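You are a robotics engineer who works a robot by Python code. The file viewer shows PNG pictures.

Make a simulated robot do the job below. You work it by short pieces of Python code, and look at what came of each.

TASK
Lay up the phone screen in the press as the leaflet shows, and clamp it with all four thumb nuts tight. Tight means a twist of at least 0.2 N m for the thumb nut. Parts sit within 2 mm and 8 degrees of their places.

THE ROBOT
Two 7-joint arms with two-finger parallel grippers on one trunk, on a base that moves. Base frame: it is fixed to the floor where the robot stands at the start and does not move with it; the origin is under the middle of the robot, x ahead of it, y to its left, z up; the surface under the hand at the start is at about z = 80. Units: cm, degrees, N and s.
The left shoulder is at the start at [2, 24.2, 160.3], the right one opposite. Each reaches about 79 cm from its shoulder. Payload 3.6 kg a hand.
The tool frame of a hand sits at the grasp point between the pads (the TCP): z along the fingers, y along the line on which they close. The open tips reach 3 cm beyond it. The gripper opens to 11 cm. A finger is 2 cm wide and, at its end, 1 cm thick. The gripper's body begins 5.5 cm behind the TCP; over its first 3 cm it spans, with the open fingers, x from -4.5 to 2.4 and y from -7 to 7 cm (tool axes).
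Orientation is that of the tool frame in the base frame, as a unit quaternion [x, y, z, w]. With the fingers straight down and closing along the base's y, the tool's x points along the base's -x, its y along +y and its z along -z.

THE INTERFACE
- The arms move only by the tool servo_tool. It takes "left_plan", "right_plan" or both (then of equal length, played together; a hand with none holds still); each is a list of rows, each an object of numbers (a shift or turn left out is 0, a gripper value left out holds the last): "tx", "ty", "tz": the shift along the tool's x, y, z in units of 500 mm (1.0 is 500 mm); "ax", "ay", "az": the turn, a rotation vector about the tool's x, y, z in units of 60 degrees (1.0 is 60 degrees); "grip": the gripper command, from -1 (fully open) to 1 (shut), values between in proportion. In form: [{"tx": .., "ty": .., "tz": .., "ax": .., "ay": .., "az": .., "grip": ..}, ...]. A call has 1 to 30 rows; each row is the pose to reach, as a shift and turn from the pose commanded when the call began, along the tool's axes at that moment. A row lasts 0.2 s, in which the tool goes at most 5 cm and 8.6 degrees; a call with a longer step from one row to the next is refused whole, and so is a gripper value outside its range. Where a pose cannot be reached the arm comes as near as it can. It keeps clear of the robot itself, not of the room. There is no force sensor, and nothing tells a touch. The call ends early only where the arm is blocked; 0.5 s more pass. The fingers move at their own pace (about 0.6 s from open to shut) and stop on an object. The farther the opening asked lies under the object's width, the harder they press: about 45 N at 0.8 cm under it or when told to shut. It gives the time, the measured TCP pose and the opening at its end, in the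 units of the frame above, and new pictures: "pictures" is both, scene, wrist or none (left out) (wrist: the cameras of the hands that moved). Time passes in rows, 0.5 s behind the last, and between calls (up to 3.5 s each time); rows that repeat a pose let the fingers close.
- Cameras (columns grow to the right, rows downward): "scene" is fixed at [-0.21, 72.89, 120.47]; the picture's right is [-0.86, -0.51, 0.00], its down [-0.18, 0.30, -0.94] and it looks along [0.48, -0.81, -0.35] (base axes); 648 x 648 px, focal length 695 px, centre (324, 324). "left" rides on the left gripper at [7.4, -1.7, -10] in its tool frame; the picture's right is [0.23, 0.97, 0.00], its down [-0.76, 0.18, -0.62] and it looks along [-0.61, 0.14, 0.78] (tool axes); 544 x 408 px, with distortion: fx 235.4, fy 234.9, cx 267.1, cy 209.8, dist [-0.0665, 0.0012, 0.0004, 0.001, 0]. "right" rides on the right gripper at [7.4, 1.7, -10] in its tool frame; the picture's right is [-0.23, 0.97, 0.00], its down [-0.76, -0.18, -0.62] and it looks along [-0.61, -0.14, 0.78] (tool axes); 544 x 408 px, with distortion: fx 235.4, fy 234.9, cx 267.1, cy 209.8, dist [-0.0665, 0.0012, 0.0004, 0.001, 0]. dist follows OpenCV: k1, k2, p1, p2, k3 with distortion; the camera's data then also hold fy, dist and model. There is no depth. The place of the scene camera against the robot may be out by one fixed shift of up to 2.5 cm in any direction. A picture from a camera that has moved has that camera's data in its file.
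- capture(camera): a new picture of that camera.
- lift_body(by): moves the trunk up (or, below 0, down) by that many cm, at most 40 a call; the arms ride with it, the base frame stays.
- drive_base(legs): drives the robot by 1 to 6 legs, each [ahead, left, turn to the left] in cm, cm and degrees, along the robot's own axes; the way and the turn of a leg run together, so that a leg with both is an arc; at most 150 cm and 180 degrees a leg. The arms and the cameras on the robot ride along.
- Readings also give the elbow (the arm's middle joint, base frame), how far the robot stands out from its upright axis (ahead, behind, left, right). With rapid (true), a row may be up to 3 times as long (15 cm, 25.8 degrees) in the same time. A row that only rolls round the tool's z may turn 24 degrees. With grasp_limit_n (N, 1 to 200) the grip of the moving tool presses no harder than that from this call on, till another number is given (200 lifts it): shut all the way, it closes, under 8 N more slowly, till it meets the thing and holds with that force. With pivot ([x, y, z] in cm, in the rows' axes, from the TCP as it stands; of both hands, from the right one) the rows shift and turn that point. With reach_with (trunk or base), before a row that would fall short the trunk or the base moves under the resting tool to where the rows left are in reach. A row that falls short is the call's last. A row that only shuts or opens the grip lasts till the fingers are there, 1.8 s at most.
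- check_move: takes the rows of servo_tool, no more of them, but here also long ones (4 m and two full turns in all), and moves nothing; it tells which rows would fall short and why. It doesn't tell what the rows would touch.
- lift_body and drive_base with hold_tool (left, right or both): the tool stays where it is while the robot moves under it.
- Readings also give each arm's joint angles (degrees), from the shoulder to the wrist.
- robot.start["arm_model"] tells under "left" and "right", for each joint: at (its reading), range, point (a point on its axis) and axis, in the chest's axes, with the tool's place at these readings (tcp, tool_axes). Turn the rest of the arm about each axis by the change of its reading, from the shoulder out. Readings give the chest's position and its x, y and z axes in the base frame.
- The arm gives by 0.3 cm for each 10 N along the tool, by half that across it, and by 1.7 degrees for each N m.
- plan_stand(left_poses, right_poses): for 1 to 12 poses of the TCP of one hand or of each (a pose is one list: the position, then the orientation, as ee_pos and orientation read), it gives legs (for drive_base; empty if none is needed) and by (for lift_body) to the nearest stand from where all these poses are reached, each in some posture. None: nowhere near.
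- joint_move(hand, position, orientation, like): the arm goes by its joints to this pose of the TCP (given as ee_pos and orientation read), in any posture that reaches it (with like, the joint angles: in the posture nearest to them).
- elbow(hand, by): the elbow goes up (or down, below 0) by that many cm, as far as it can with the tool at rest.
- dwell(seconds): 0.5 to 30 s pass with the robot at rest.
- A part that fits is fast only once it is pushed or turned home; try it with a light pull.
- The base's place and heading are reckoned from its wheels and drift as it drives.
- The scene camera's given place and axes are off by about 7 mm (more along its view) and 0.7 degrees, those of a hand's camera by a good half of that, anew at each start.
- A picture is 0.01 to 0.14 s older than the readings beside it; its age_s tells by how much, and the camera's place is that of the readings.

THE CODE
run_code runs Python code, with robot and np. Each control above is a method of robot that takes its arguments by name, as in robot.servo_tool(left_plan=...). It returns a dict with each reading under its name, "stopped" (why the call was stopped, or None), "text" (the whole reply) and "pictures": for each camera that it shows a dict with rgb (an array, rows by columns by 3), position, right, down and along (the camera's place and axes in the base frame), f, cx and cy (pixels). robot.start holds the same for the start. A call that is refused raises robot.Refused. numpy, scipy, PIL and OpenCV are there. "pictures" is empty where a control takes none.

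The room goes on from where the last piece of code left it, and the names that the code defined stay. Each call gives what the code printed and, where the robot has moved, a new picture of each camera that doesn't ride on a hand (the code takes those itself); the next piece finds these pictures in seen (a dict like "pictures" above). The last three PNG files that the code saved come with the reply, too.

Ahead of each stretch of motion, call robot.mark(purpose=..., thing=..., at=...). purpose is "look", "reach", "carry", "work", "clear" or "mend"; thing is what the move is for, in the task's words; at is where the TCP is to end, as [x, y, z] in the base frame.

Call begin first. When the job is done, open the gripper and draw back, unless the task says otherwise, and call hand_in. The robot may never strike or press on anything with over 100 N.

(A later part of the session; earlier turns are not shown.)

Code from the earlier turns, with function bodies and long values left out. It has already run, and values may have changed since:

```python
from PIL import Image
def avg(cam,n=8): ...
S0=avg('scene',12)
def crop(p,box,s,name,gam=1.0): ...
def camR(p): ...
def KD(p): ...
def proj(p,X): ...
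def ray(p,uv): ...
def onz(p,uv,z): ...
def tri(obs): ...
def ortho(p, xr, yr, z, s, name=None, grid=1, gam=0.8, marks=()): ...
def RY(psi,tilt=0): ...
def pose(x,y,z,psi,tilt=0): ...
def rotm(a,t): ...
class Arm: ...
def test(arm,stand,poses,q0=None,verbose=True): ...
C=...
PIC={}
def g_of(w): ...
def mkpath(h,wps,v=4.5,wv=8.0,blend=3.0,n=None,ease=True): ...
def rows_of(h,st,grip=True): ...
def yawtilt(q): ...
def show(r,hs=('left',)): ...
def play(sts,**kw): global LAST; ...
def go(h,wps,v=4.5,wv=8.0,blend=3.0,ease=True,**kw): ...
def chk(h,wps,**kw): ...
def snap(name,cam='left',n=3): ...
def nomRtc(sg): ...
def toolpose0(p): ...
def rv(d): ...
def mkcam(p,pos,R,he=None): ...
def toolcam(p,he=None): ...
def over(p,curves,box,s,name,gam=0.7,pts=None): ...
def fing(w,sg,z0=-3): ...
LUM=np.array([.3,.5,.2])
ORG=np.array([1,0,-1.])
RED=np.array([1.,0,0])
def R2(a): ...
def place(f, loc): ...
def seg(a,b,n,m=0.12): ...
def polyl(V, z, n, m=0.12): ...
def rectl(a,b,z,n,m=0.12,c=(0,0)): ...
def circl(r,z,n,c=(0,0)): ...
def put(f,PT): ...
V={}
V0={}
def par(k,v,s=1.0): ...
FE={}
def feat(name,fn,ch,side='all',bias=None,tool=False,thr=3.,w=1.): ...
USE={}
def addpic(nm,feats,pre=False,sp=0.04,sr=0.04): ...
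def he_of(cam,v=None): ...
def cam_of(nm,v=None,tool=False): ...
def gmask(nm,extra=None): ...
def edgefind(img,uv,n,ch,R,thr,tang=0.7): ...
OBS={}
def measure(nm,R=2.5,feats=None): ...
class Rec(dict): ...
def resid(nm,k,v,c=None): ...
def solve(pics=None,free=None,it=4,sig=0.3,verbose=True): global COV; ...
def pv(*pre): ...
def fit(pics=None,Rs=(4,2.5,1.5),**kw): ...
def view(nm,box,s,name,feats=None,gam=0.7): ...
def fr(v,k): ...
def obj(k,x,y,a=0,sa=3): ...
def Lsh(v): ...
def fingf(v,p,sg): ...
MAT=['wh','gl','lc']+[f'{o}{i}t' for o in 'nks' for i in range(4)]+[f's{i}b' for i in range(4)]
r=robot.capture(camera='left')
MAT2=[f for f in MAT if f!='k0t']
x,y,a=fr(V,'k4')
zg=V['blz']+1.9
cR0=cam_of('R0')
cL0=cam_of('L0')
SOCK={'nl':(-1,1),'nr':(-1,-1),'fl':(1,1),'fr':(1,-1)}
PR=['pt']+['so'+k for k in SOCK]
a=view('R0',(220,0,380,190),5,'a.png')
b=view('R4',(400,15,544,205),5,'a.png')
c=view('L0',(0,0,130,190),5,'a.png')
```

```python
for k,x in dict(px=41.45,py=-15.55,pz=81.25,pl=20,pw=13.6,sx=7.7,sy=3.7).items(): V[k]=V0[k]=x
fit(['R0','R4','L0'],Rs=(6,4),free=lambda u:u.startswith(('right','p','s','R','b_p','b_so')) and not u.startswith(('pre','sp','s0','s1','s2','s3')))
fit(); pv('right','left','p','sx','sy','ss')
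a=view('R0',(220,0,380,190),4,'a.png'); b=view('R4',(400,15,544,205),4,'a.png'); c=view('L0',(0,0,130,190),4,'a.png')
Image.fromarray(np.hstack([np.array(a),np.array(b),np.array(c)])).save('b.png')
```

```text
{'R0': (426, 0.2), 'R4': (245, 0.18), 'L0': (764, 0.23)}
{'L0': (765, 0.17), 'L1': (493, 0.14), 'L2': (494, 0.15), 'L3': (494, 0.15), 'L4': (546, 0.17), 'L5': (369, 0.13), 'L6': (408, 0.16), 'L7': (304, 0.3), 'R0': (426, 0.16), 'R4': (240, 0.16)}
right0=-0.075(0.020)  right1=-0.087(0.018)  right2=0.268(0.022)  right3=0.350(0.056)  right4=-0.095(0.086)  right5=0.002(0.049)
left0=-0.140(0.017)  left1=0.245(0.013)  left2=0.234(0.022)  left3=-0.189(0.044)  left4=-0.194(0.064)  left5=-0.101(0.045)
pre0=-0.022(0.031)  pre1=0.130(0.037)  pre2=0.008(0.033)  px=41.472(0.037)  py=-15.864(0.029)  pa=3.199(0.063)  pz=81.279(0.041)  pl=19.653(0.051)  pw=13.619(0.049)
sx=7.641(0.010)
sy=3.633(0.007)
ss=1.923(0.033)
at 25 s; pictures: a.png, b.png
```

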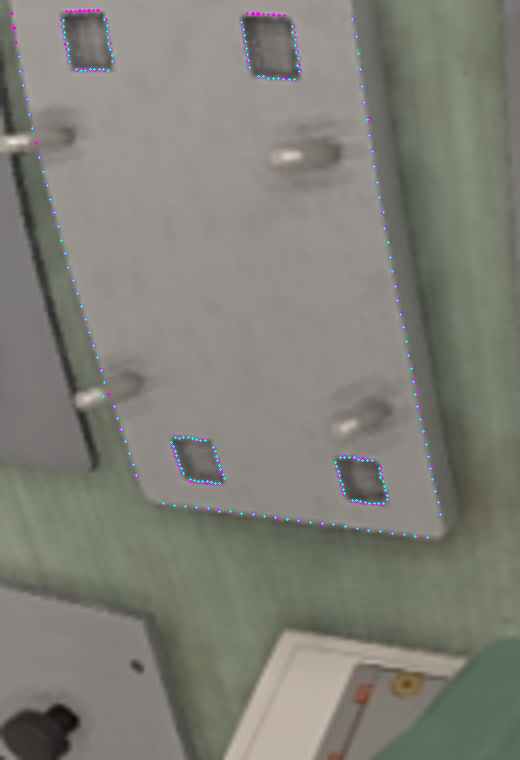

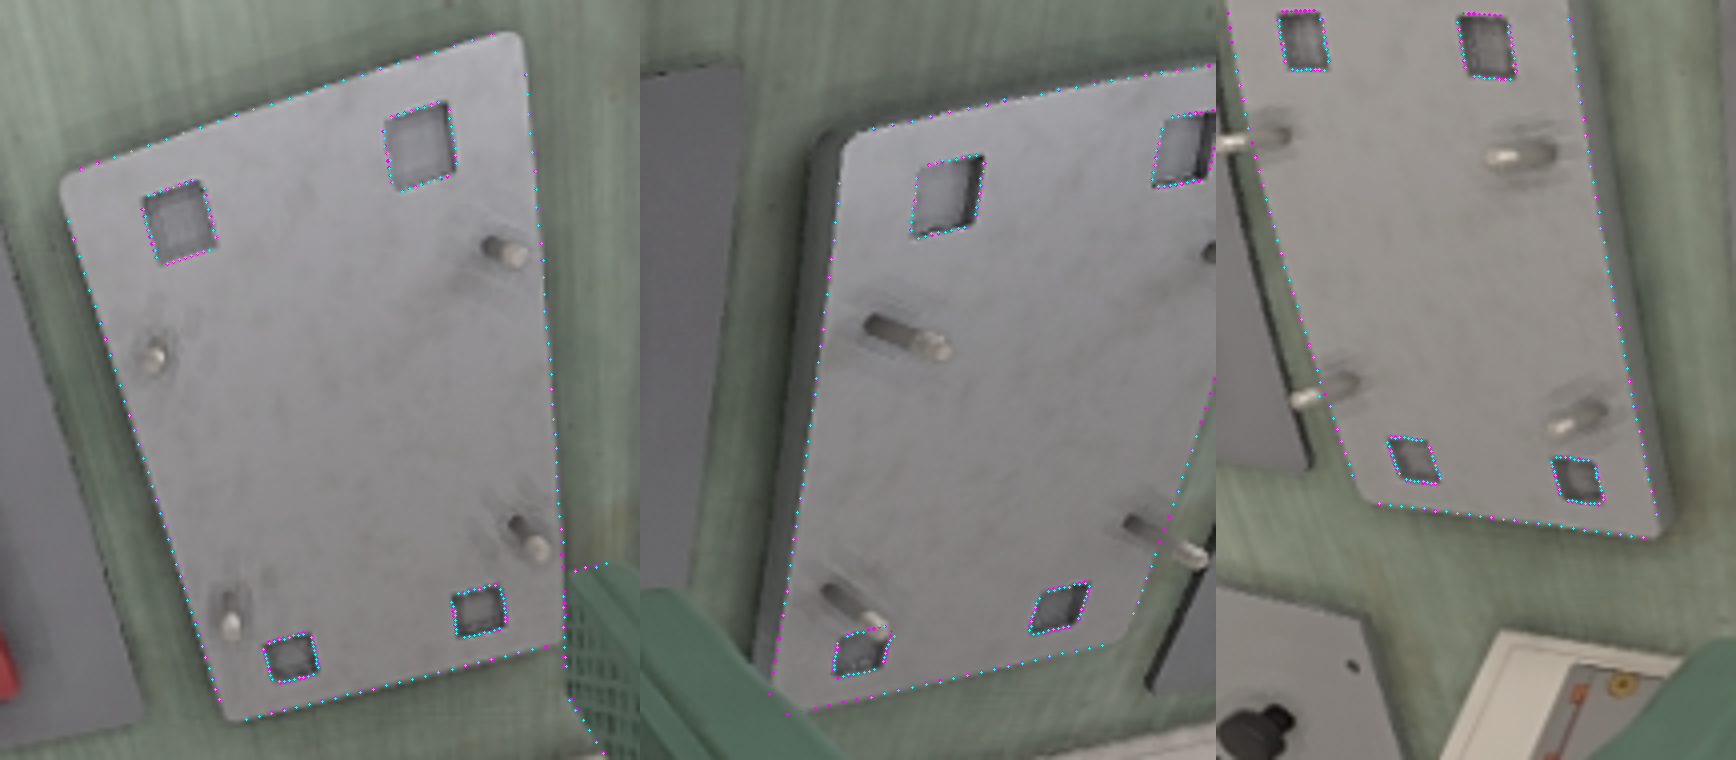

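```python
def grip(h,w,**kw):
    c=C[h]; return play({h:np.array([np.r_[c['p'],c['psi'],c['tilt'],w]])},**kw)
def sock(k): a,b=SOCK[k]; return place(fr(V,'p'),np.array([[a*V['sx'],b*V['sy'],V['pz']]]))[0]
def tp(nm):
    c=cam_of(nm); M=c['tR']; return c['tp'],np.degrees(np.arctan2(-M[0,1],M[1,1])),np.degrees(M[:2,2])
grip('left',0,grasp_limit_n=30)
s=sock('nl')
robot.mark(purpose='carry',thing='corner block',at=[s[0],s[1],84.7])
go('left',[dict(dp=[0,0,5],v=3),dict(p=[s[0],s[1],89],psi=V['pa']),dict(p=[s[0],s[1],87],v=2)],blend=2.5)
snap('L8'); PIC['L8']['held']=[((-1,1),(-1,1),(1.8,3.9))]; addpic('L8',PR+['f+','f-','n3t']); fit()
pv('left','p','sx','sy','ss','L8')
view('L8',(60,40,460,280),3.5,'b.png')
```

```text
left t 26.1 cmd [37.78 12.62 84.12] -18.9 err [-0.04 -0.04 -0.1 ] yaw -19.0 lean [-0.13 -0.09] w 1.7 q [47.6, 57.4, -60.7, 122.7, 96.1, -109.9, 74.8] elb [20.53, 35.75, 104.13] chest [5.37, -13.34, 118.45] 
left t 28.3 cmd [ 33.64 -12.66  87.  ] 3.2 err [-0.12 -0.02 -0.23] yaw 3.09 lean [ 0.   -0.11] w 1.7 q [66.5, 15.0, -83.3, 115.0, 104.4, -124.9, 142.5] elb [34.01, 16.04, 101.8] chest [5.43, -13.15, 118.32] 
{'L0': (765, 0.17), 'L1': (493, 0.14), 'L2': (493, 0.15), 'L3': (494, 0.16), 'L4': (546, 0.16), 'L5': (370, 0.13), 'L6': (408, 0.16), 'L7': (304, 0.31), 'R0': (426, 0.15), 'R4': (243, 0.16), 'L8': (168, 0.23)}
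left0=-0.128(0.016)  left1=0.268(0.011)  left2=0.207(0.020)  left3=-0.151(0.040)  left4=-0.177(0.062)  left5=-0.003(0.039)
pre0=-0.028(0.031)  pre1=0.132(0.036)  pre2=0.008(0.032)  px=41.405(0.031)  py=-15.867(0.024)  pa=3.164(0.055)  pz=81.345(0.036)  pl=19.615(0.036)  pw=13.618(0.036)
sx=7.630(0.009)
sy=3.631(0.006)
ss=1.890(0.020)
L8_0=0.061(0.023)  L8_1=0.003(0.023)  L8_2=-0.034(0.025)  L8_3=0.007(0.038)  L8_4=-0.006(0.039)  L8_5=-0.025(0.035)
at 28 s; pictures: scene, b.png
```

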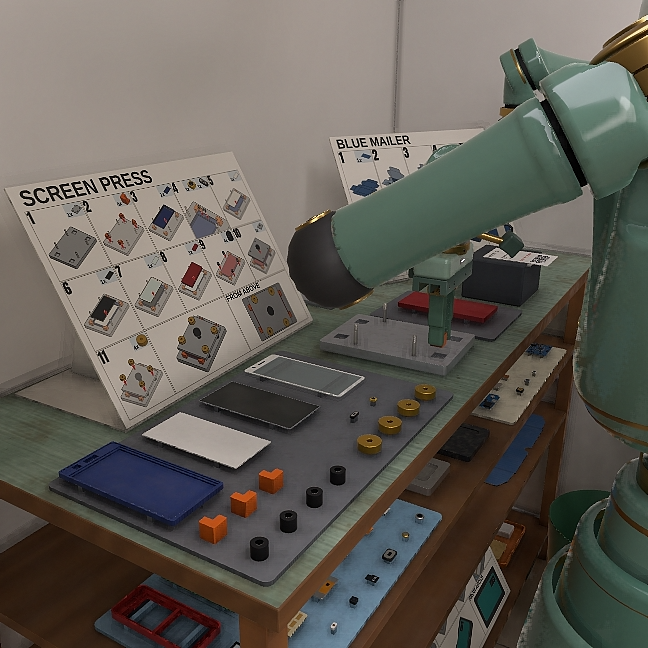

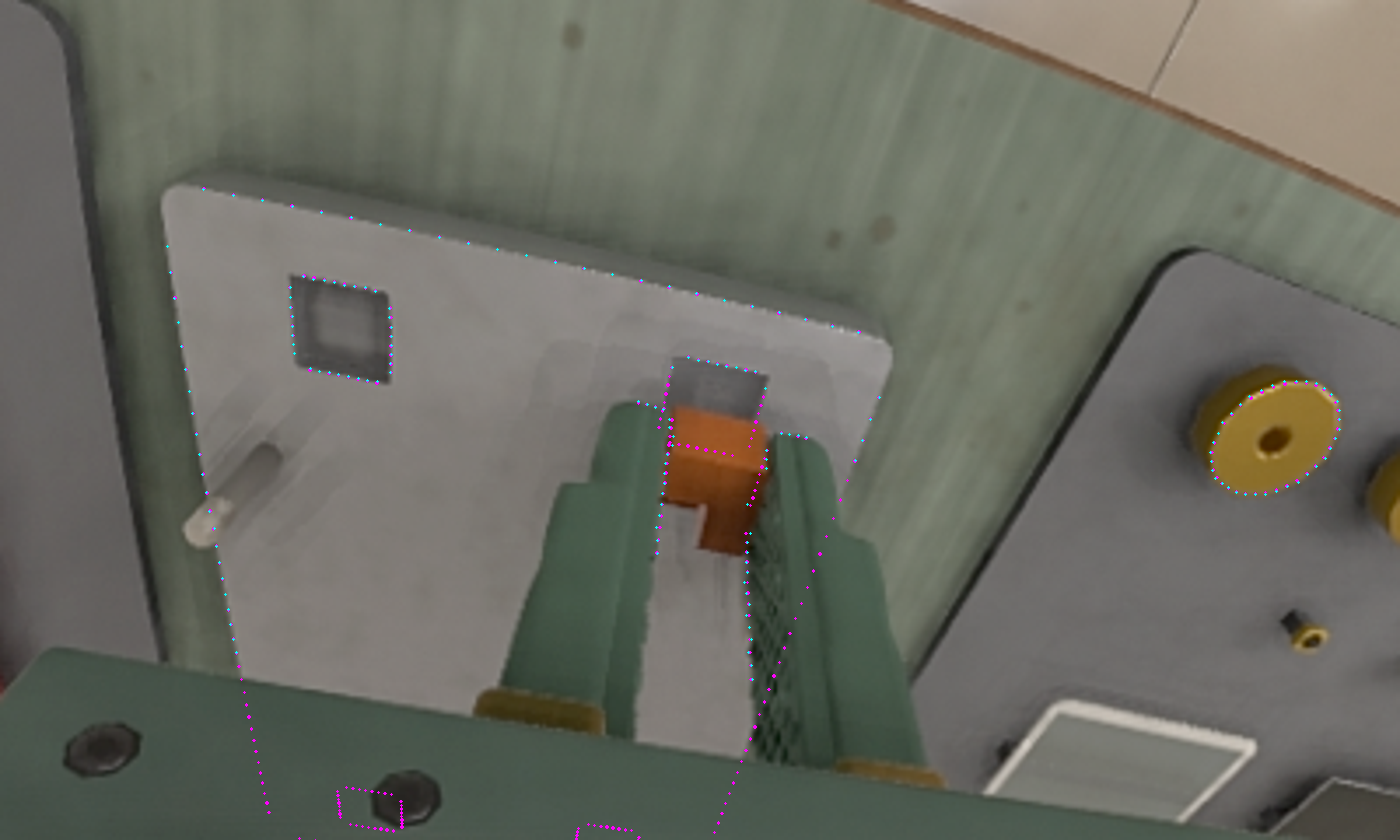

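```python
for cam in ('left','right'):
    par(cam+'F',0,1.0); par(cam+'U',-0.5,1.5); par(cam+'V',-0.5,1.5); par(cam+'K',0,0.004); par(cam+'A',0,0.2)
_cam_of=cam_of
def cam_of(nm,v=None,tool=False):
    v=v or V; c=_cam_of(nm,v,tool); k=c['cam']
    c['f']=c['f']+v[k+'F']; c['fy']=c['fy']+v[k+'F']+v[k+'A']; c['cx']=c['cx']+v[k+'U']; c['cy']=c['cy']+v[k+'V']; c['dist']=c['dist']+np.array([v[k+'K'],0,0,0,0]); return c
fit(Rs=(2,1.5)); pv('left','right','p','sx','sy','ss','bl','f','wh','gl','lc')
for nm in USE:
    p=PIC[nm]; t=tp(nm); print(nm,'true-cmd',np.round(t[0]-p['cmd']['p'],2),'true-read',np.round(t[0]-p['read']['ee_pos'],2),round(t[1]-p['cmd']['psi'],2),np.round(t[2],2))
c=cam_of('L7'); print('block in tool before closing',c['tR'].T@(np.array([V['k4x'],V['k4y'],V['blz']])-c['tp']),V['k4a']-tp('L7')[1])
for k in OBS['L7']: r_=resid('L7',k,V); print(k,len(r_),np.round(np.median(r_),2),np.round(r_.std(),2),end=' | ')
```

```text
{'L0': (765, 0.17), 'L1': (493, 0.14), 'L2': (493, 0.15), 'L3': (494, 0.15), 'L4': (546, 0.16), 'L5': (370, 0.14), 'L6': (408, 0.17), 'L7': (304, 0.3), 'R0': (427, 0.15), 'R4': (242, 0.16), 'L8': (168, 0.22)}
left0=-0.111(0.026)  left1=0.237(0.018)  left2=0.259(0.032)  left3=-0.124(0.071)  left4=-0.039(0.111)  left5=-0.028(0.052)  leftF=-0.235(0.420)  leftU=-0.375(0.513)  leftV=-1.380(0.608)  leftK=-0.000(0.000)  leftA=0.031(0.171)
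right0=-0.025(0.037)  right1=-0.119(0.029)  right2=0.226(0.046)  right3=0.350(0.127)  right4=-0.001(0.148)  right5=0.009(0.084)  rightF=0.501(0.693)  rightU=-0.773(0.752)  rightV=-0.569(0.763)  rightK=-0.000(0.001)  rightA=0.075(0.184)
pre0=-0.046(0.033)  pre1=0.115(0.037)  pre2=0.000(0.033)  px=41.437(0.035)  py=-15.860(0.028)  pa=3.214(0.062)  pz=81.364(0.040)  pl=19.641(0.041)  pw=13.611(0.038)
sx=7.641(0.013)
sy=3.631(0.007)
ss=1.891(0.020)
bls=1.794(0.016)  blz=82.060(0.039)  bln=0.898(0.006)
fgap=0.021(0.005)  fhw=0.970(0.005)  ftip=3.000(0.000)
whx=46.583(0.046)  why=21.854(0.029)  wha=0.019(0.110)  whl=13.102(0.055)  whw=6.263(0.036)  whz=81.165(0.045)
glx=46.608(0.041)  gly=2.034(0.026)  gla=0.030(0.115)  gll=14.907(0.069)  glw=6.864(0.042)  glz=81.086(0.038)
lcx=46.568(0.042)  lcy=12.038(0.026)  lca=0.069(0.135)  lcl=13.121(0.062)  lcw=6.343(0.047)  lcz=81.116(0.045)
L0 true-cmd [-0.03  0.14 -0.  ] true-read [-0.06  0.11  0.02] -0.03 [ 0.01 -0.04]
L1 true-cmd [-0.24  0.12  0.04] true-read [-0.13  0.13  0.02] -0.05 [ 0.03 -0.  ]
L2 true-cmd [-0.01 -0.06 -0.04] true-read [-0.01 -0.06 -0.04] -0.09 [0.01 0.05]
L3 true-cmd [ 0.05 -0.01  0.05] true-read [ 0.01  0.09 -0.01] -0.09 [ 0.06 -0.  ]
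L4 true-cmd [0.03 0.01 0.1 ] true-read [ 0.05 -0.03  0.06] -0.13 [0.05 0.03]
L5 true-cmd [-0.09 -0.03 -0.05] true-read [0.03 0.11 0.06] -0.13 [-0.32  0.  ]
L6 true-cmd [-0.08 -0.01 -0.03] true-read [0.04 0.13 0.08] -0.12 [-0.27  0.03]
L7 true-cmd [-0.04  0.04 -0.07] true-read [-0.04  0.05  0.05] -0.17 [-0.05 -0.18]
R0 true-cmd [-0.03  0.19 -0.01] true-read [0.02 0.15 0.01] 0.09 [-0.02 -0.03]
R4 true-cmd [ 0.03 -0.04  0.1 ] true-read [ 0.05 -0.07  0.04] 0.0 [ 0.1  -0.04]
L8 true-cmd [-0.    0.05 -0.28] true-read [ 0.12  0.06 -0.05] 0.03 [-0.03 -0.27]
block in tool before closing [-0.14125593 -0.10852963  1.98920723] -0.36475652124591207
wh 36 -0.08 0.21 | gl 13 0.1 0.08 | lc 6 0.09 0.13 | n0t 32 0.78 0.62 | n1t 36 -0.19 0.44 | n2t 36 -0.31 0.33 | n3t 9 -0.08 0.26 | k1t 25 -0.01 0.16 | s0t 13 -0.03 0.1 | s1t 13 -0.05 0.12 | s0b 11 -0.01 0.37 | s1b 11 0.05 0.23 | k4t 25 -0.14 0.28 | f+ 21 -0.09 0.3 | f- 17 -0.25 0.72 |
at 28 s; pictures: none, as the robot has not moved
```

```python
for i in range(4): FE[f'n{i}t']['w']=0.2
H2T=np.array([-1,1,-1.])
def held(PT): return PT[0]*H2T,PT[1]*H2T
def cat(*A): return np.vstack([a[0] for a in A]),np.vstack([a[1] for a in A])
def heldblock(k,rot,x0,z0):
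    # rot: turn of the L against the hand
    par(k+'x',x0,0.15); par(k+'y',0,0.01); par(k+'a',rot,0); par(k+'z',z0,0.04)
    def edges(v,which):
        Vs=np.array(Lsh(v))@R2(rot).T; out=[]
        for i in range(6):
            a,b=Vs[i],Vs[(i+1)%6]; t=(b-a)/np.linalg.norm(b-a); N=np.array([t[1],-t[0]])
            if (which=='far' and N[0]>.9) or (which=='near' and N[0]<-.9): out.append(seg([*a,v[k+'z']],[*b,v[k+'z']],int(np.linalg.norm(b-a)*7),.25))
        return held(put((v[k+'x'],v[k+'y'],0),cat(*out)))
    feat(k+'far',lambda v,p: edges(v,'far'),ORG,tool=True)
    feat(k+'near',lambda v,p: edges(v,'near'),None,tool=True,thr=2)
    feat(k+'bot',lambda v,p: held(put((v[k+'x'],v[k+'y'],0),seg((-v['bls']/2,v['bls']/2,v[k+'z']-v['blh']),(-v['bls']/2,-v['bls']/2,v[k+'z']-v['blh']),12,.2))),ORG,tool=True)
    return [k+'far',k+'near',k+'bot']
par('blh',1.9,0.3)
USE['L8']=PR+['n3t']+heldblock('h1',0,0.14,-1.99)
fit(['L8'],Rs=(4,2),free=lambda u:u.startswith(('h1','blh'))); fit(Rs=(1.5,)); pv('h1','bl','left','p','L8')
for k in ('h1far','h1near','h1bot'): print(k,np.round(resid('L8',k,V),1))
view('L8',(220,120,320,220),10,'b.png')
def heldworld(nm,loc): c=cam_of(nm); return c['tp']+c['tR']@(np.array(loc)*H2T)
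print(heldworld('L8',[V['h1x'],V['h1y'],V['h1z']-V['blh']]),sock('nl'),tp('L8'))
```

```text
{'L8': (164, 0.18)}
{'L0': (765, 0.17), 'L1': (493, 0.14), 'L2': (492, 0.15), 'L3': (494, 0.16), 'L4': (546, 0.17), 'L5': (370, 0.14), 'L6': (408, 0.17), 'L7': (304, 0.29), 'R0': (426, 0.15), 'R4': (241, 0.16), 'L8': (164, 0.21)}
h1x=0.186(0.025)  h1y=0.000(0.010)  h1a=0.000(0.000)  h1z=-2.003(0.039)
bls=1.786(0.012)  blz=82.064(0.043)  bln=0.892(0.006)  blh=1.715(0.025)
left0=-0.127(0.027)  left1=0.246(0.019)  left2=0.287(0.034)  left3=-0.166(0.079)  left4=-0.148(0.119)  left5=-0.078(0.057)  leftF=-0.435(0.439)  leftU=-0.032(0.553)  leftV=-0.911(0.664)  leftK=-0.000(0.000)  leftA=-0.022(0.175)
pre0=-0.049(0.034)  pre1=0.122(0.038)  pre2=-0.005(0.034)  px=41.449(0.036)  py=-15.863(0.028)  pa=3.210(0.063)  pz=81.353(0.042)  pl=19.648(0.043)  pw=13.618(0.039)
L8_0=0.066(0.026)  L8_1=-0.002(0.026)  L8_2=-0.007(0.028)  L8_3=0.002(0.039)  L8_4=-0.007(0.040)  L8_5=-0.009(0.037)
h1far [-0.4 -0.3 -0.3 -0.4 -0.3 -0.1  0.6  0.6  0.6  0.6  0.5  0.4]
h1near [ 0.   0.1  0.2  0.1 -0.   0.2  0.3 -0.2 -0.2 -0.1 -0.1 -0.2]
h1bot [ 0.   0.   0.   0.  -0.  -0.   0.  -0.  -0.   0.  -0.  -0.1]
[ 33.80709615 -12.62140083  83.02271193] [ 33.6140984  -12.6641382   81.35253492] (array([ 33.62369517, -12.61436077,  86.74044782]), np.float64(3.235345437682335), array([-0.03384458, -0.27018229]))
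at 28 s; pictures: b.png
```

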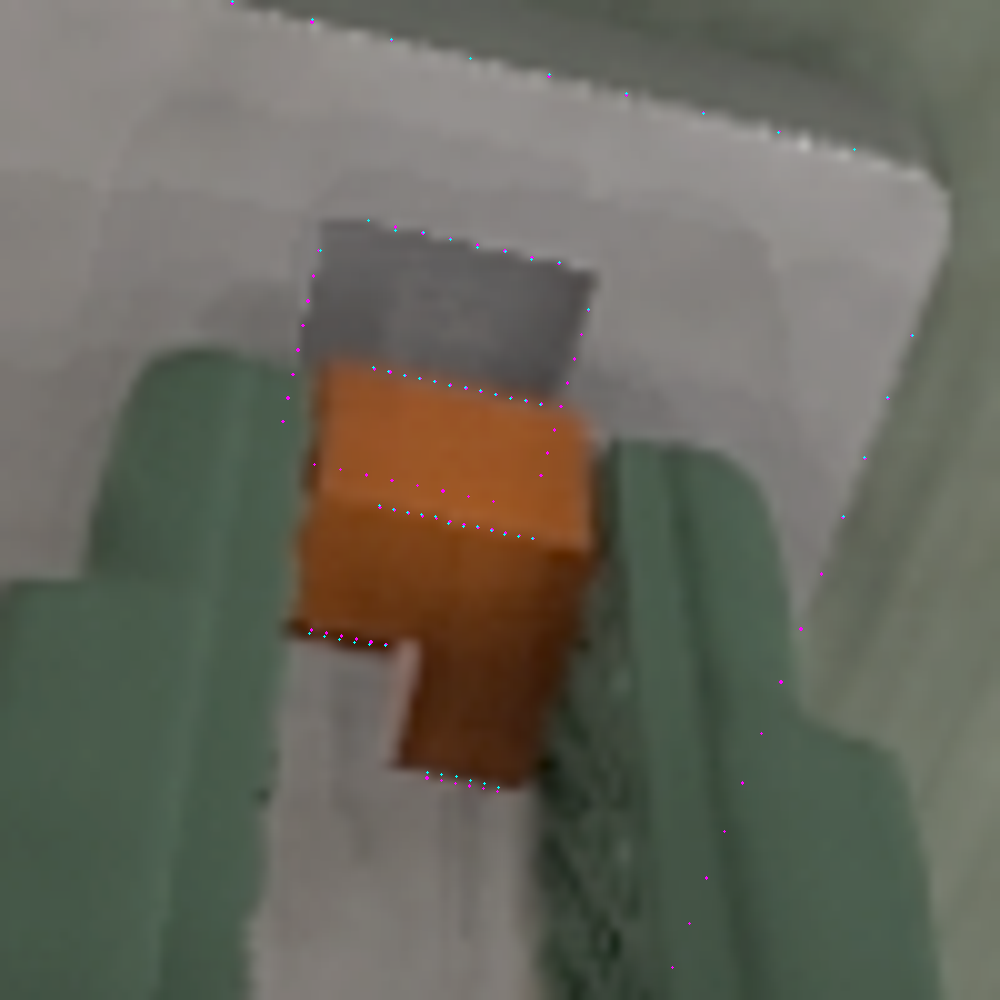

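```python
FE['h1far']['ch']=None
robot.mark(purpose='carry',thing='corner block',at=[33.45,-12.7,84.7])
go('left',[dict(dp=[-0.17,-0.045,-1.4])],v=0.8)
snap('L9'); PIC['L9']['held']=[((-1.15,.75),(-1,1),(1.9,3.8))]; addpic('L9',PR+['n3t','h1far','h1near','h1bot']); fit(Rs=(2.5,1.5)); pv('h1','bl','p','L9')
view('L9',(220,120,320,220),10,'b.png')
print(heldworld('L9',[V['h1x'],V['h1y'],V['h1z']-V['blh']]),sock('nl'),tp('L9'))
```

```text
left t 29.4 cmd [ 33.47 -12.71  85.6 ] 3.2 err [-0.1   0.2   0.02] yaw 3.09 lean [ 0.   -0.11] w 1.7 q [64.7, 15.1, -83.7, 114.2, 101.8, -124.0, 141.1] elb [33.21, 16.37, 101.11] chest [5.44, -13.17, 118.32] 
{'L0': (765, 0.17), 'L1': (493, 0.14), 'L2': (493, 0.15), 'L3': (494, 0.16), 'L4': (546, 0.17), 'L5': (369, 0.14), 'L6': (408, 0.18), 'L7': (305, 0.29), 'R0': (426, 0.15), 'R4': (240, 0.15), 'L8': (164, 0.2), 'L9': (148, 0.21)}
h1x=0.205(0.025)  h1y=-0.000(0.010)  h1a=0.000(0.000)  h1z=-2.020(0.038)
bls=1.789(0.010)  blz=82.082(0.041)  bln=0.884(0.006)  blh=1.736(0.019)
pre0=-0.052(0.034)  pre1=0.124(0.038)  pre2=-0.005(0.034)  px=41.428(0.033)  py=-15.862(0.024)  pa=3.200(0.058)  pz=81.371(0.039)  pl=19.640(0.040)  pw=13.619(0.036)
L9_0=0.026(0.023)  L9_1=0.000(0.023)  L9_2=-0.019(0.025)  L9_3=-0.003(0.039)  L9_4=-0.002(0.040)  L9_5=-0.001(0.036)
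[ 33.63763493 -12.62557092  81.76832077] [ 33.59479904 -12.66135403  81.37118391] (array([ 33.43481574, -12.62380718,  85.52481283]), np.float64(3.1896018130498547), array([-0.03165506, -0.20105258]))
at 29 s; pictures: scene, b.png
```

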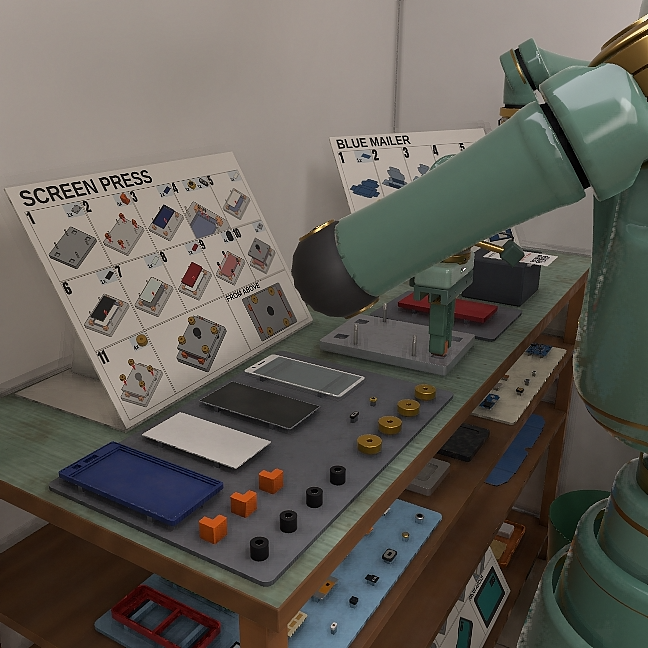

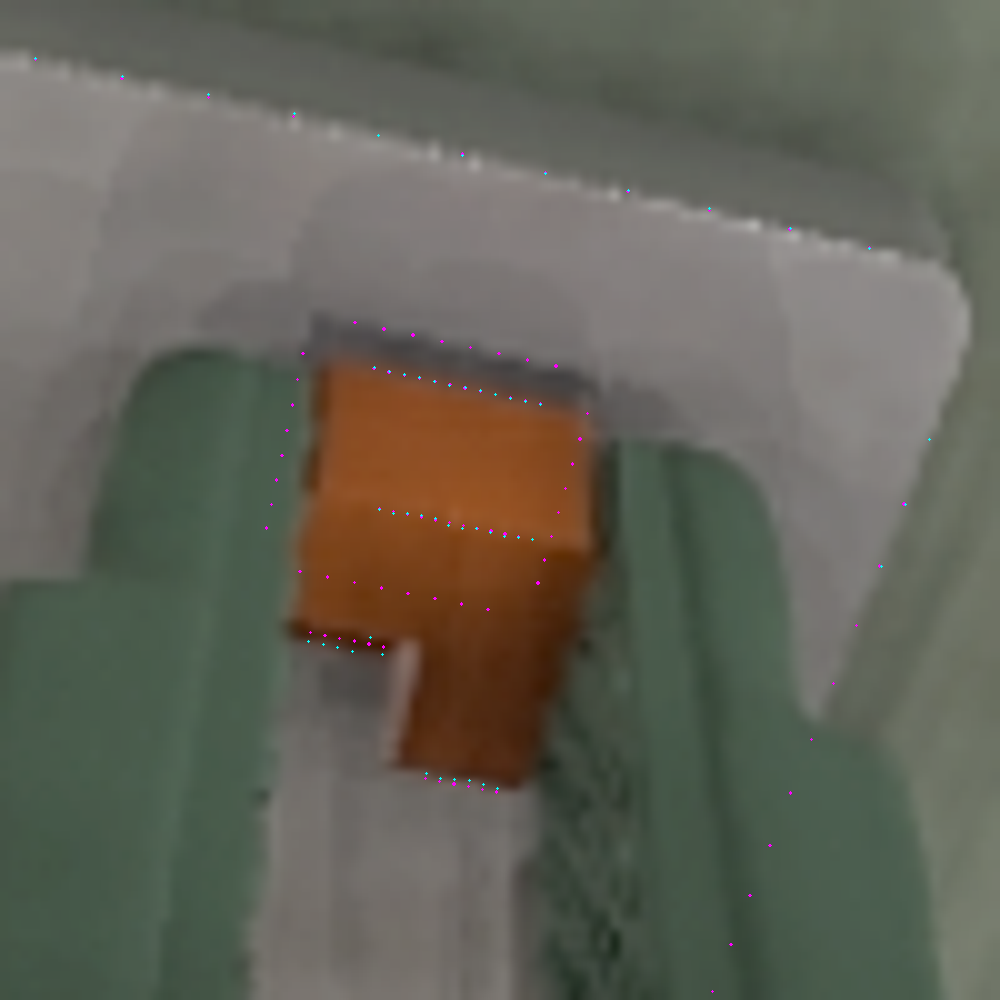

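```python
robot.mark(purpose='work',thing='corner block',at=[33.45,-12.7,84.6])
go('left',[dict(dp=[-0.02,-0.035,-0.25],blend=0.05),dict(dp=[0,0,-0.95])],v=0.4)
snap('L10'); PIC['L10']['held']=[((-1.15,.75),(-1,1),(1.9,3.8))]; addpic('L10',PR+['n3t']); fit(['L10'],Rs=(2.5,1.5),free=lambda u:u.startswith('L10'))
view('L10',(220,120,320,220),10,'b.png',feats=USE['L9'])
print(heldworld('L10',[V['h1x'],V['h1y'],V['h1z']-V['blh']]),sock('nl'),tp('L10'))
```

```text
left t 30.6 cmd [ 33.45 -12.74  84.4 ] 3.2 err [-0.01  0.06  0.27] yaw 3.09 lean [ 0.   -0.11] w 1.7 q [63.4, 15.0, -83.9, 113.3, 99.8, -123.2, 139.7] elb [32.7, 16.35, 100.48] chest [5.38, -13.15, 118.33] 
{'L10': (111, 0.23)}
[ 33.62129914 -12.67806961  80.90641678] [ 33.59479904 -12.66135403  81.37118391] (array([ 33.41093024, -12.68100197,  84.66249287]), np.float64(3.1665924787542714), array([ 0.08343379, -0.12818544]))
at 31 s; pictures: scene, b.png
```

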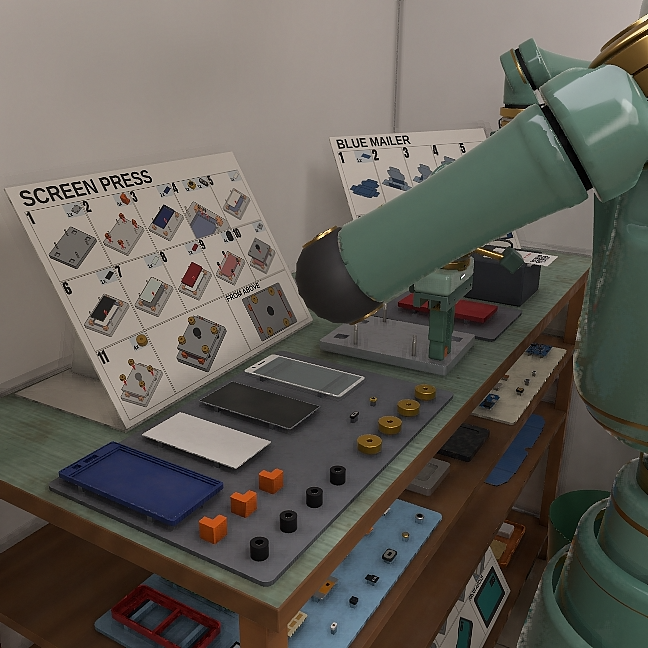

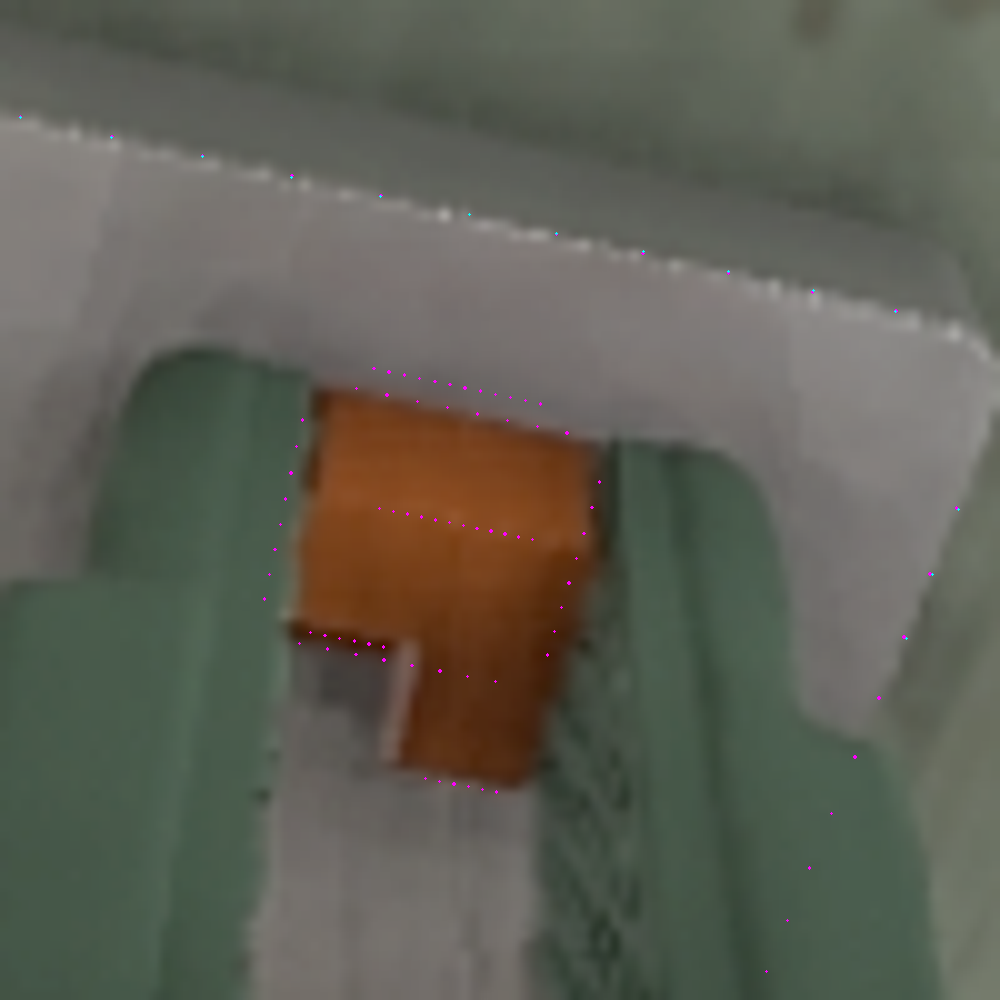

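```python
def quick(nm,feats,heldbox=None,cam='left',Rs=(2.5,1.5)):
    snap(nm,cam)
    if heldbox: PIC[nm]['held']=heldbox
    addpic(nm,feats); fit([nm],Rs=Rs,free=lambda u:u.startswith(nm+'_')); t=tp(nm); print(nm,'pos',np.round(t[0],3),'yaw',round(t[1],2),'lean',np.round(t[2],2),'true-cmd',np.round(t[0]-PIC[nm]['cmd']['p'],2)); return t
HB=[((-1.15,.75),(-1,1),(1.9,3.8))]
go('left',[dict(dp=[0,0,-0.45])],v=0.4)
quick('L11',PR+['n3t'],HB)
go('left',[dict(dp=[0,0,0.75])],v=0.5)
quick('L12',PR+['n3t'],HB)
go('left',[dict(dp=[0,0,0.3])],v=0.3,grasp_limit_n=3)
quick('L13',PR+['n3t'],HB)
Image.fromarray(np.hstack([np.array(view(k,(230,135,310,215),7,'b.png',feats=USE['L9'])) for k in ('L11','L12','L13')])).save('b.png')
```

```text
left t 31.2 cmd [ 33.45 -12.74  83.95] 3.2 err [-0.    0.05  0.71] yaw 3.09 lean [0. 0.] w 1.7 q [63.5, 14.9, -83.9, 113.0, 99.9, -123.2, 139.6] elb [32.7, 16.35, 100.48] chest [5.36, -13.17, 118.32] 
{'L11': (111, 0.19)}
L11 pos [ 33.415 -12.69   84.66 ] yaw 3.18 lean [ 0.05 -0.06] true-cmd [-0.04  0.05  0.71]
left t 32.0 cmd [ 33.45 -12.74  84.7 ] 3.2 err [ 0.02  0.04 -0.02] yaw 3.21 lean [-0.34 -0.01] w 1.7 q [63.8, 14.9, -84.1, 113.1, 100.3, -123.1, 139.8] elb [33.0, 16.23, 100.56] chest [5.49, -13.29, 118.35] 
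{'L12': (110, 0.22)}
L12 pos [ 33.436 -12.693  84.653] yaw 3.25 lean [-0.24 -0.06] true-cmd [-0.01  0.05 -0.05]
left t 32.8 cmd [ 33.45 -12.74  85.  ] 3.2 err [-0.12 -0.17  0.01] yaw 3.32 lean [0.11 0.  ] w 1.77 q [64.5, 14.9, -84.3, 113.7, 100.8, -123.3, 140.7] elb [33.21, 16.14, 100.62] chest [5.48, -13.32, 118.37] 
{'L13': (112, 0.2)}
L13 pos [ 33.42  -12.717  85.052] yaw 3.31 lean [0.21 0.1 ] true-cmd [-0.03  0.03  0.05]
at 33 s; pictures: scene, b.png
```

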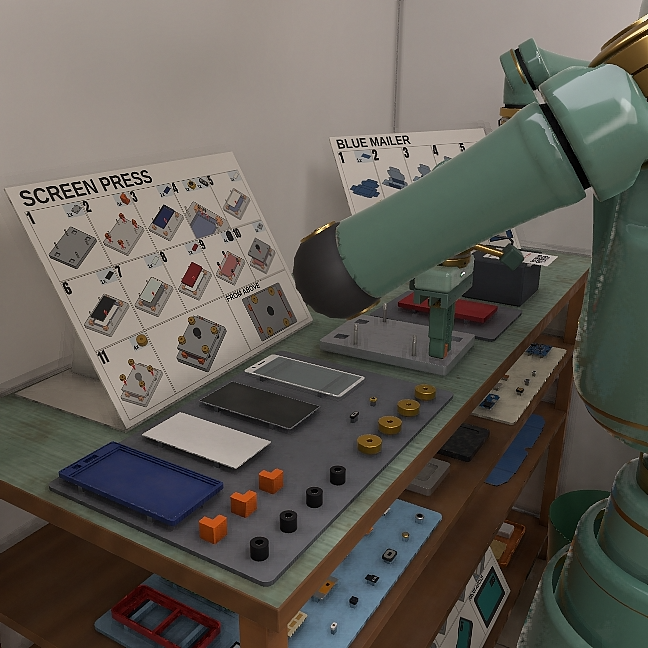

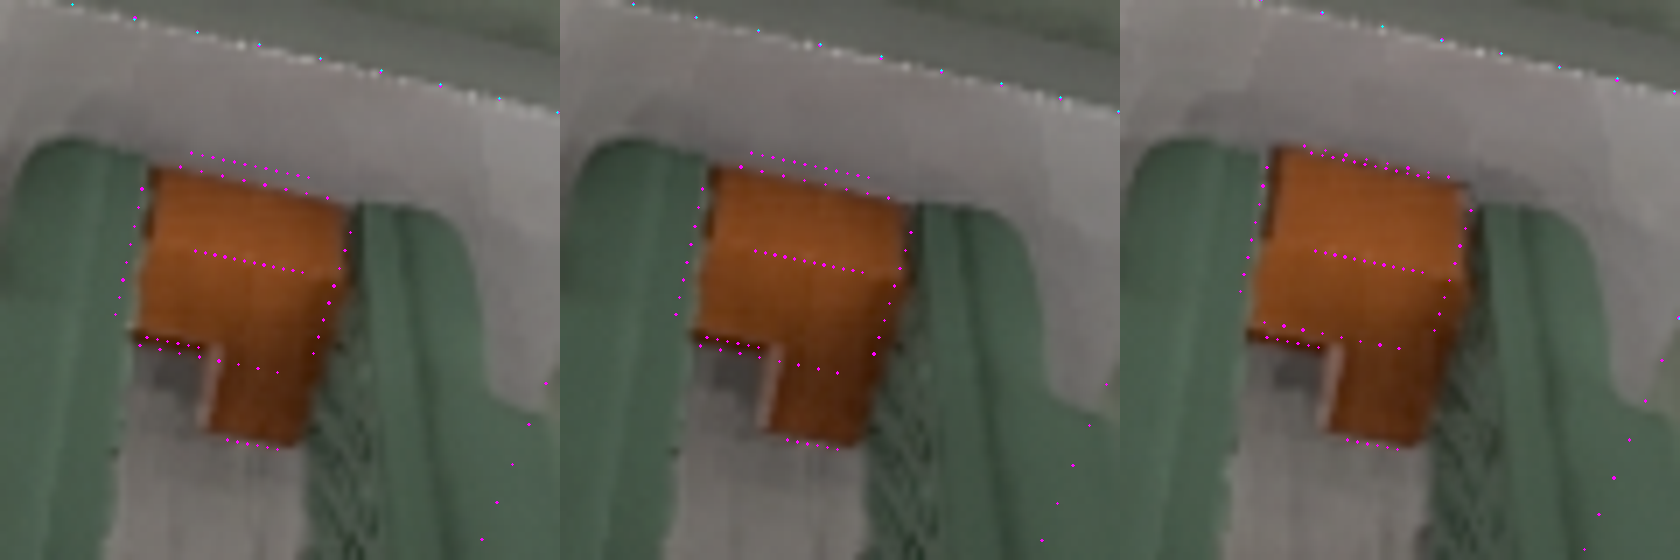

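```python
s=sock('nr'); ims=[]
for nm in ('L8','L10','R4'):
    ims.append(np.array(ortho(cam_of(nm),(s[0]-1.6,s[0]+1.6),(s[1]-1.6,s[1]+1.6),V['pz'],170,None,grid=0.5,gam=1.0)))
    c=cam_of(nm)['position']; print(nm,(s-c)/(c[2]-s[2]))
A=np.hstack(ims).astype(float); Image.fromarray(np.clip((A-40)*2.2,0,255).astype(np.uint8)).save('a.png')
c=cam_of('L7'); cs=[]
for z in (V['blz']-1.8,V['blz']-1.3,V['blz']):
    q=place(fr(V,'k1'),np.array([[.9,-.9,z],[.9,.9,z],[-.9,.9,z],[-.9,-.9,z],[.9,-.9,z]])); cs.append(q)
over(c,cs,(435,95,515,160),16,'b.png')
```

```text
L8 [ 0.49747414 -0.36359787 -1.        ]
L10 [ 0.59524454 -0.41596621 -1.        ]
R4 [ 0.25755842  0.76253364 -1.        ]
at 33 s; pictures: a.png, b.png
```

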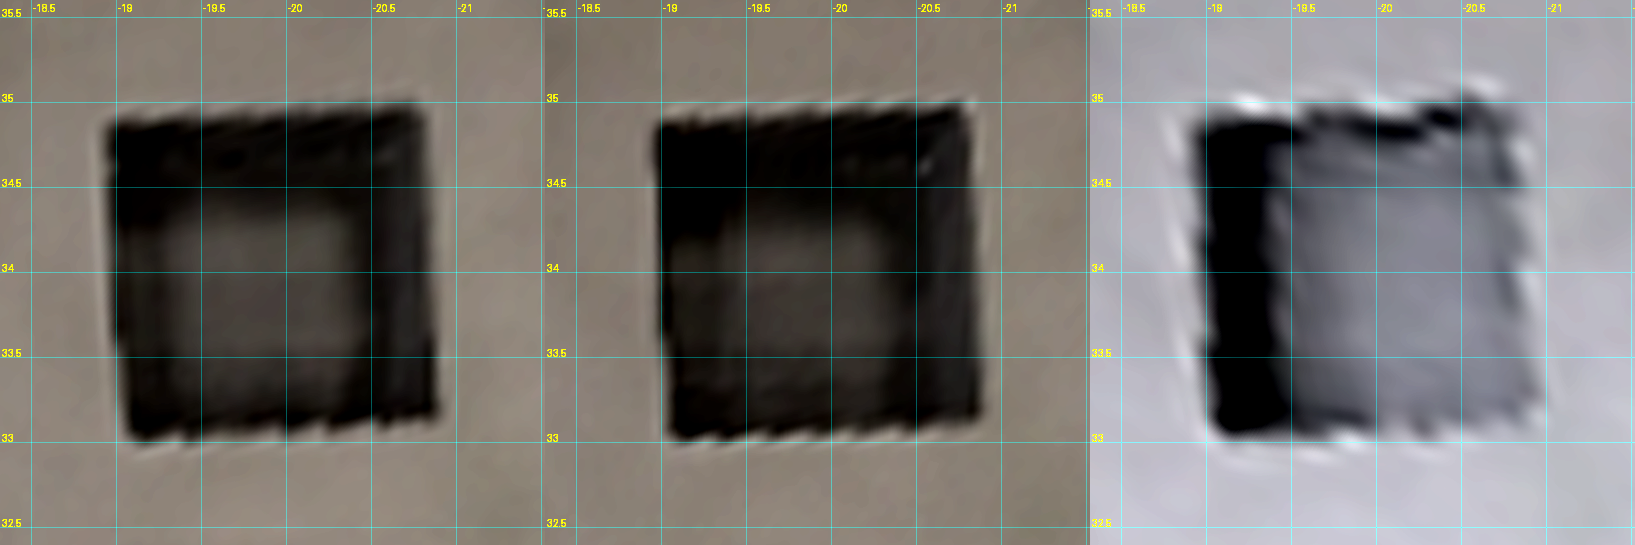

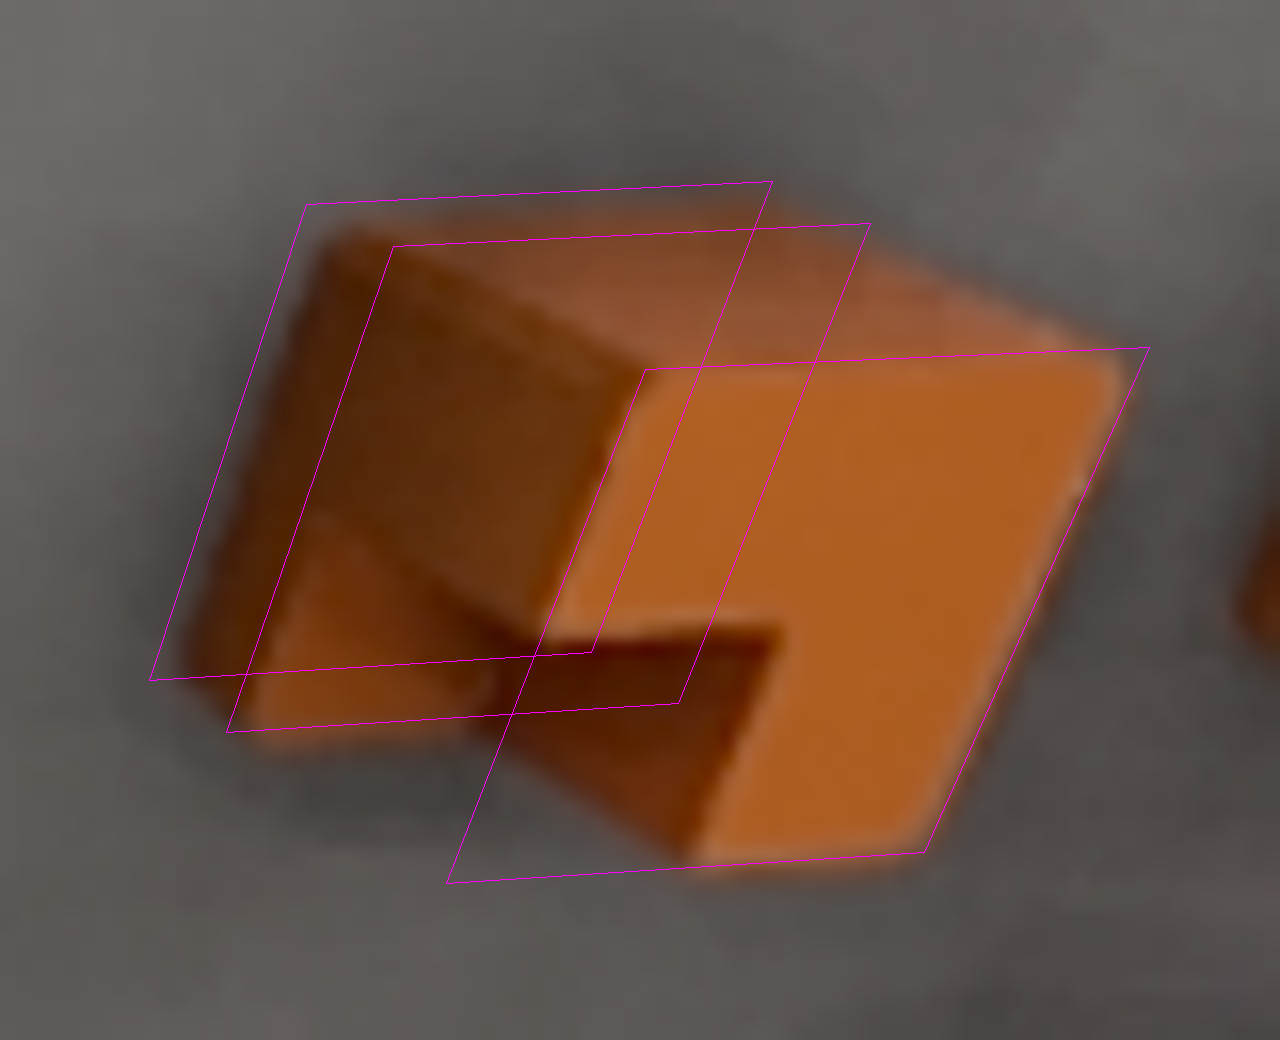

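```python
go('left',[dict(dp=[0,0,-0.55])],v=0.4,grasp_limit_n=20)
quick('L14',PR+['n3t'],HB)
robot.mark(purpose='clear',thing='corner block',at=[33.45,-12.7,88.5])
grip('left',3.0)
x,y,a=fr(V,'k1')
robot.mark(purpose='reach',thing='corner block',at=[x,y,84.05])
go('left',[dict(dp=[0,0,4.8],v=3),dict(p=[x,y,89.5],psi=-90),dict(p=[x,y,86.6],v=2)],blend=2.2)
MAT3=[f for f in MAT if f!='k0t']
snap('L15'); addpic('L15',MAT3+['f+','f-']); fit(); pv('left','k1','bl','L15'); print(tp('L15'))
view('L15',(0,0,544,300),2.6,'b.png')
```

```text
left t 33.5 cmd [ 33.45 -12.74  84.45] 3.2 err [0.01 0.14 0.15] yaw 3.32 lean [0.11 0.  ] w 1.72 q [62.8, 14.8, -83.4, 113.1, 99.9, -124.3, 140.0] elb [32.66, 15.93, 100.42] chest [5.26, -13.22, 118.33] 
{'L14': (110, 0.26)}
L14 pos [ 33.427 -12.699  84.653] yaw 3.21 lean [0.06 0.06] true-cmd [-0.02  0.04  0.2 ]
left t 34.1 cmd [ 33.45 -12.74  84.45] 3.2 err [-0.09  0.11  0.24] yaw 3.21 lean [0. 0.] w 3.0 q [62.7, 14.8, -83.3, 113.0, 99.9, -124.2, 139.9] elb [32.66, 15.93, 100.42] chest [5.3, -13.22, 118.32] 
left t 37.7 cmd [35.74 24.82 86.6 ] -90.0 err [-0.14  0.01  0.1 ] yaw -89.84 lean [-0.16 -0.  ] w 3.03 q [29.0, 78.4, -39.4, 122.8, 100.0, -96.9, -20.0] elb [12.5, 41.13, 111.42] chest [5.34, -13.29, 118.4] 
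{'L0': (765, 0.17), 'L1': (493, 0.15), 'L2': (493, 0.16), 'L3': (494, 0.15), 'L4': (545, 0.18), 'L5': (369, 0.15), 'L6': (409, 0.17), 'L7': (304, 0.27), 'R0': (426, 0.14), 'R4': (241, 0.14), 'L8': (164, 0.2), 'L9': (148, 0.17), 'L10': (112, 0.2), 'L11': (111, 0.17), 'L12': (110, 0.2), 'L13': (112, 0.2), 'L14': (110, 0.23), 'L15': (213, 0.19)}
left0=-0.122(0.020)  left1=0.261(0.015)  left2=0.232(0.029)  left3=-0.016(0.058)  left4=-0.200(0.096)  left5=-0.025(0.044)  leftF=0.007(0.333)  leftU=-0.398(0.422)  leftV=-0.386(0.466)  leftK=-0.000(0.000)  leftA=-0.216(0.155)
k1x=35.700(0.021)  k1y=24.773(0.019)  k1a=0.030(0.435)
bls=1.795(0.009)  blz=82.116(0.033)  bln=0.884(0.005)  blh=1.743(0.019)
L15_0=0.080(0.020)  L15_1=0.048(0.026)  L15_2=0.023(0.021)  L15_3=0.007(0.039)  L15_4=0.024(0.037)  L15_5=-0.012(0.032)
(array([35.74309598, 24.88688163, 86.70466686]), np.float64(-89.86783984172709), array([ 0.01681469, -0.09299146]))
at 38 s; pictures: scene, b.png
```

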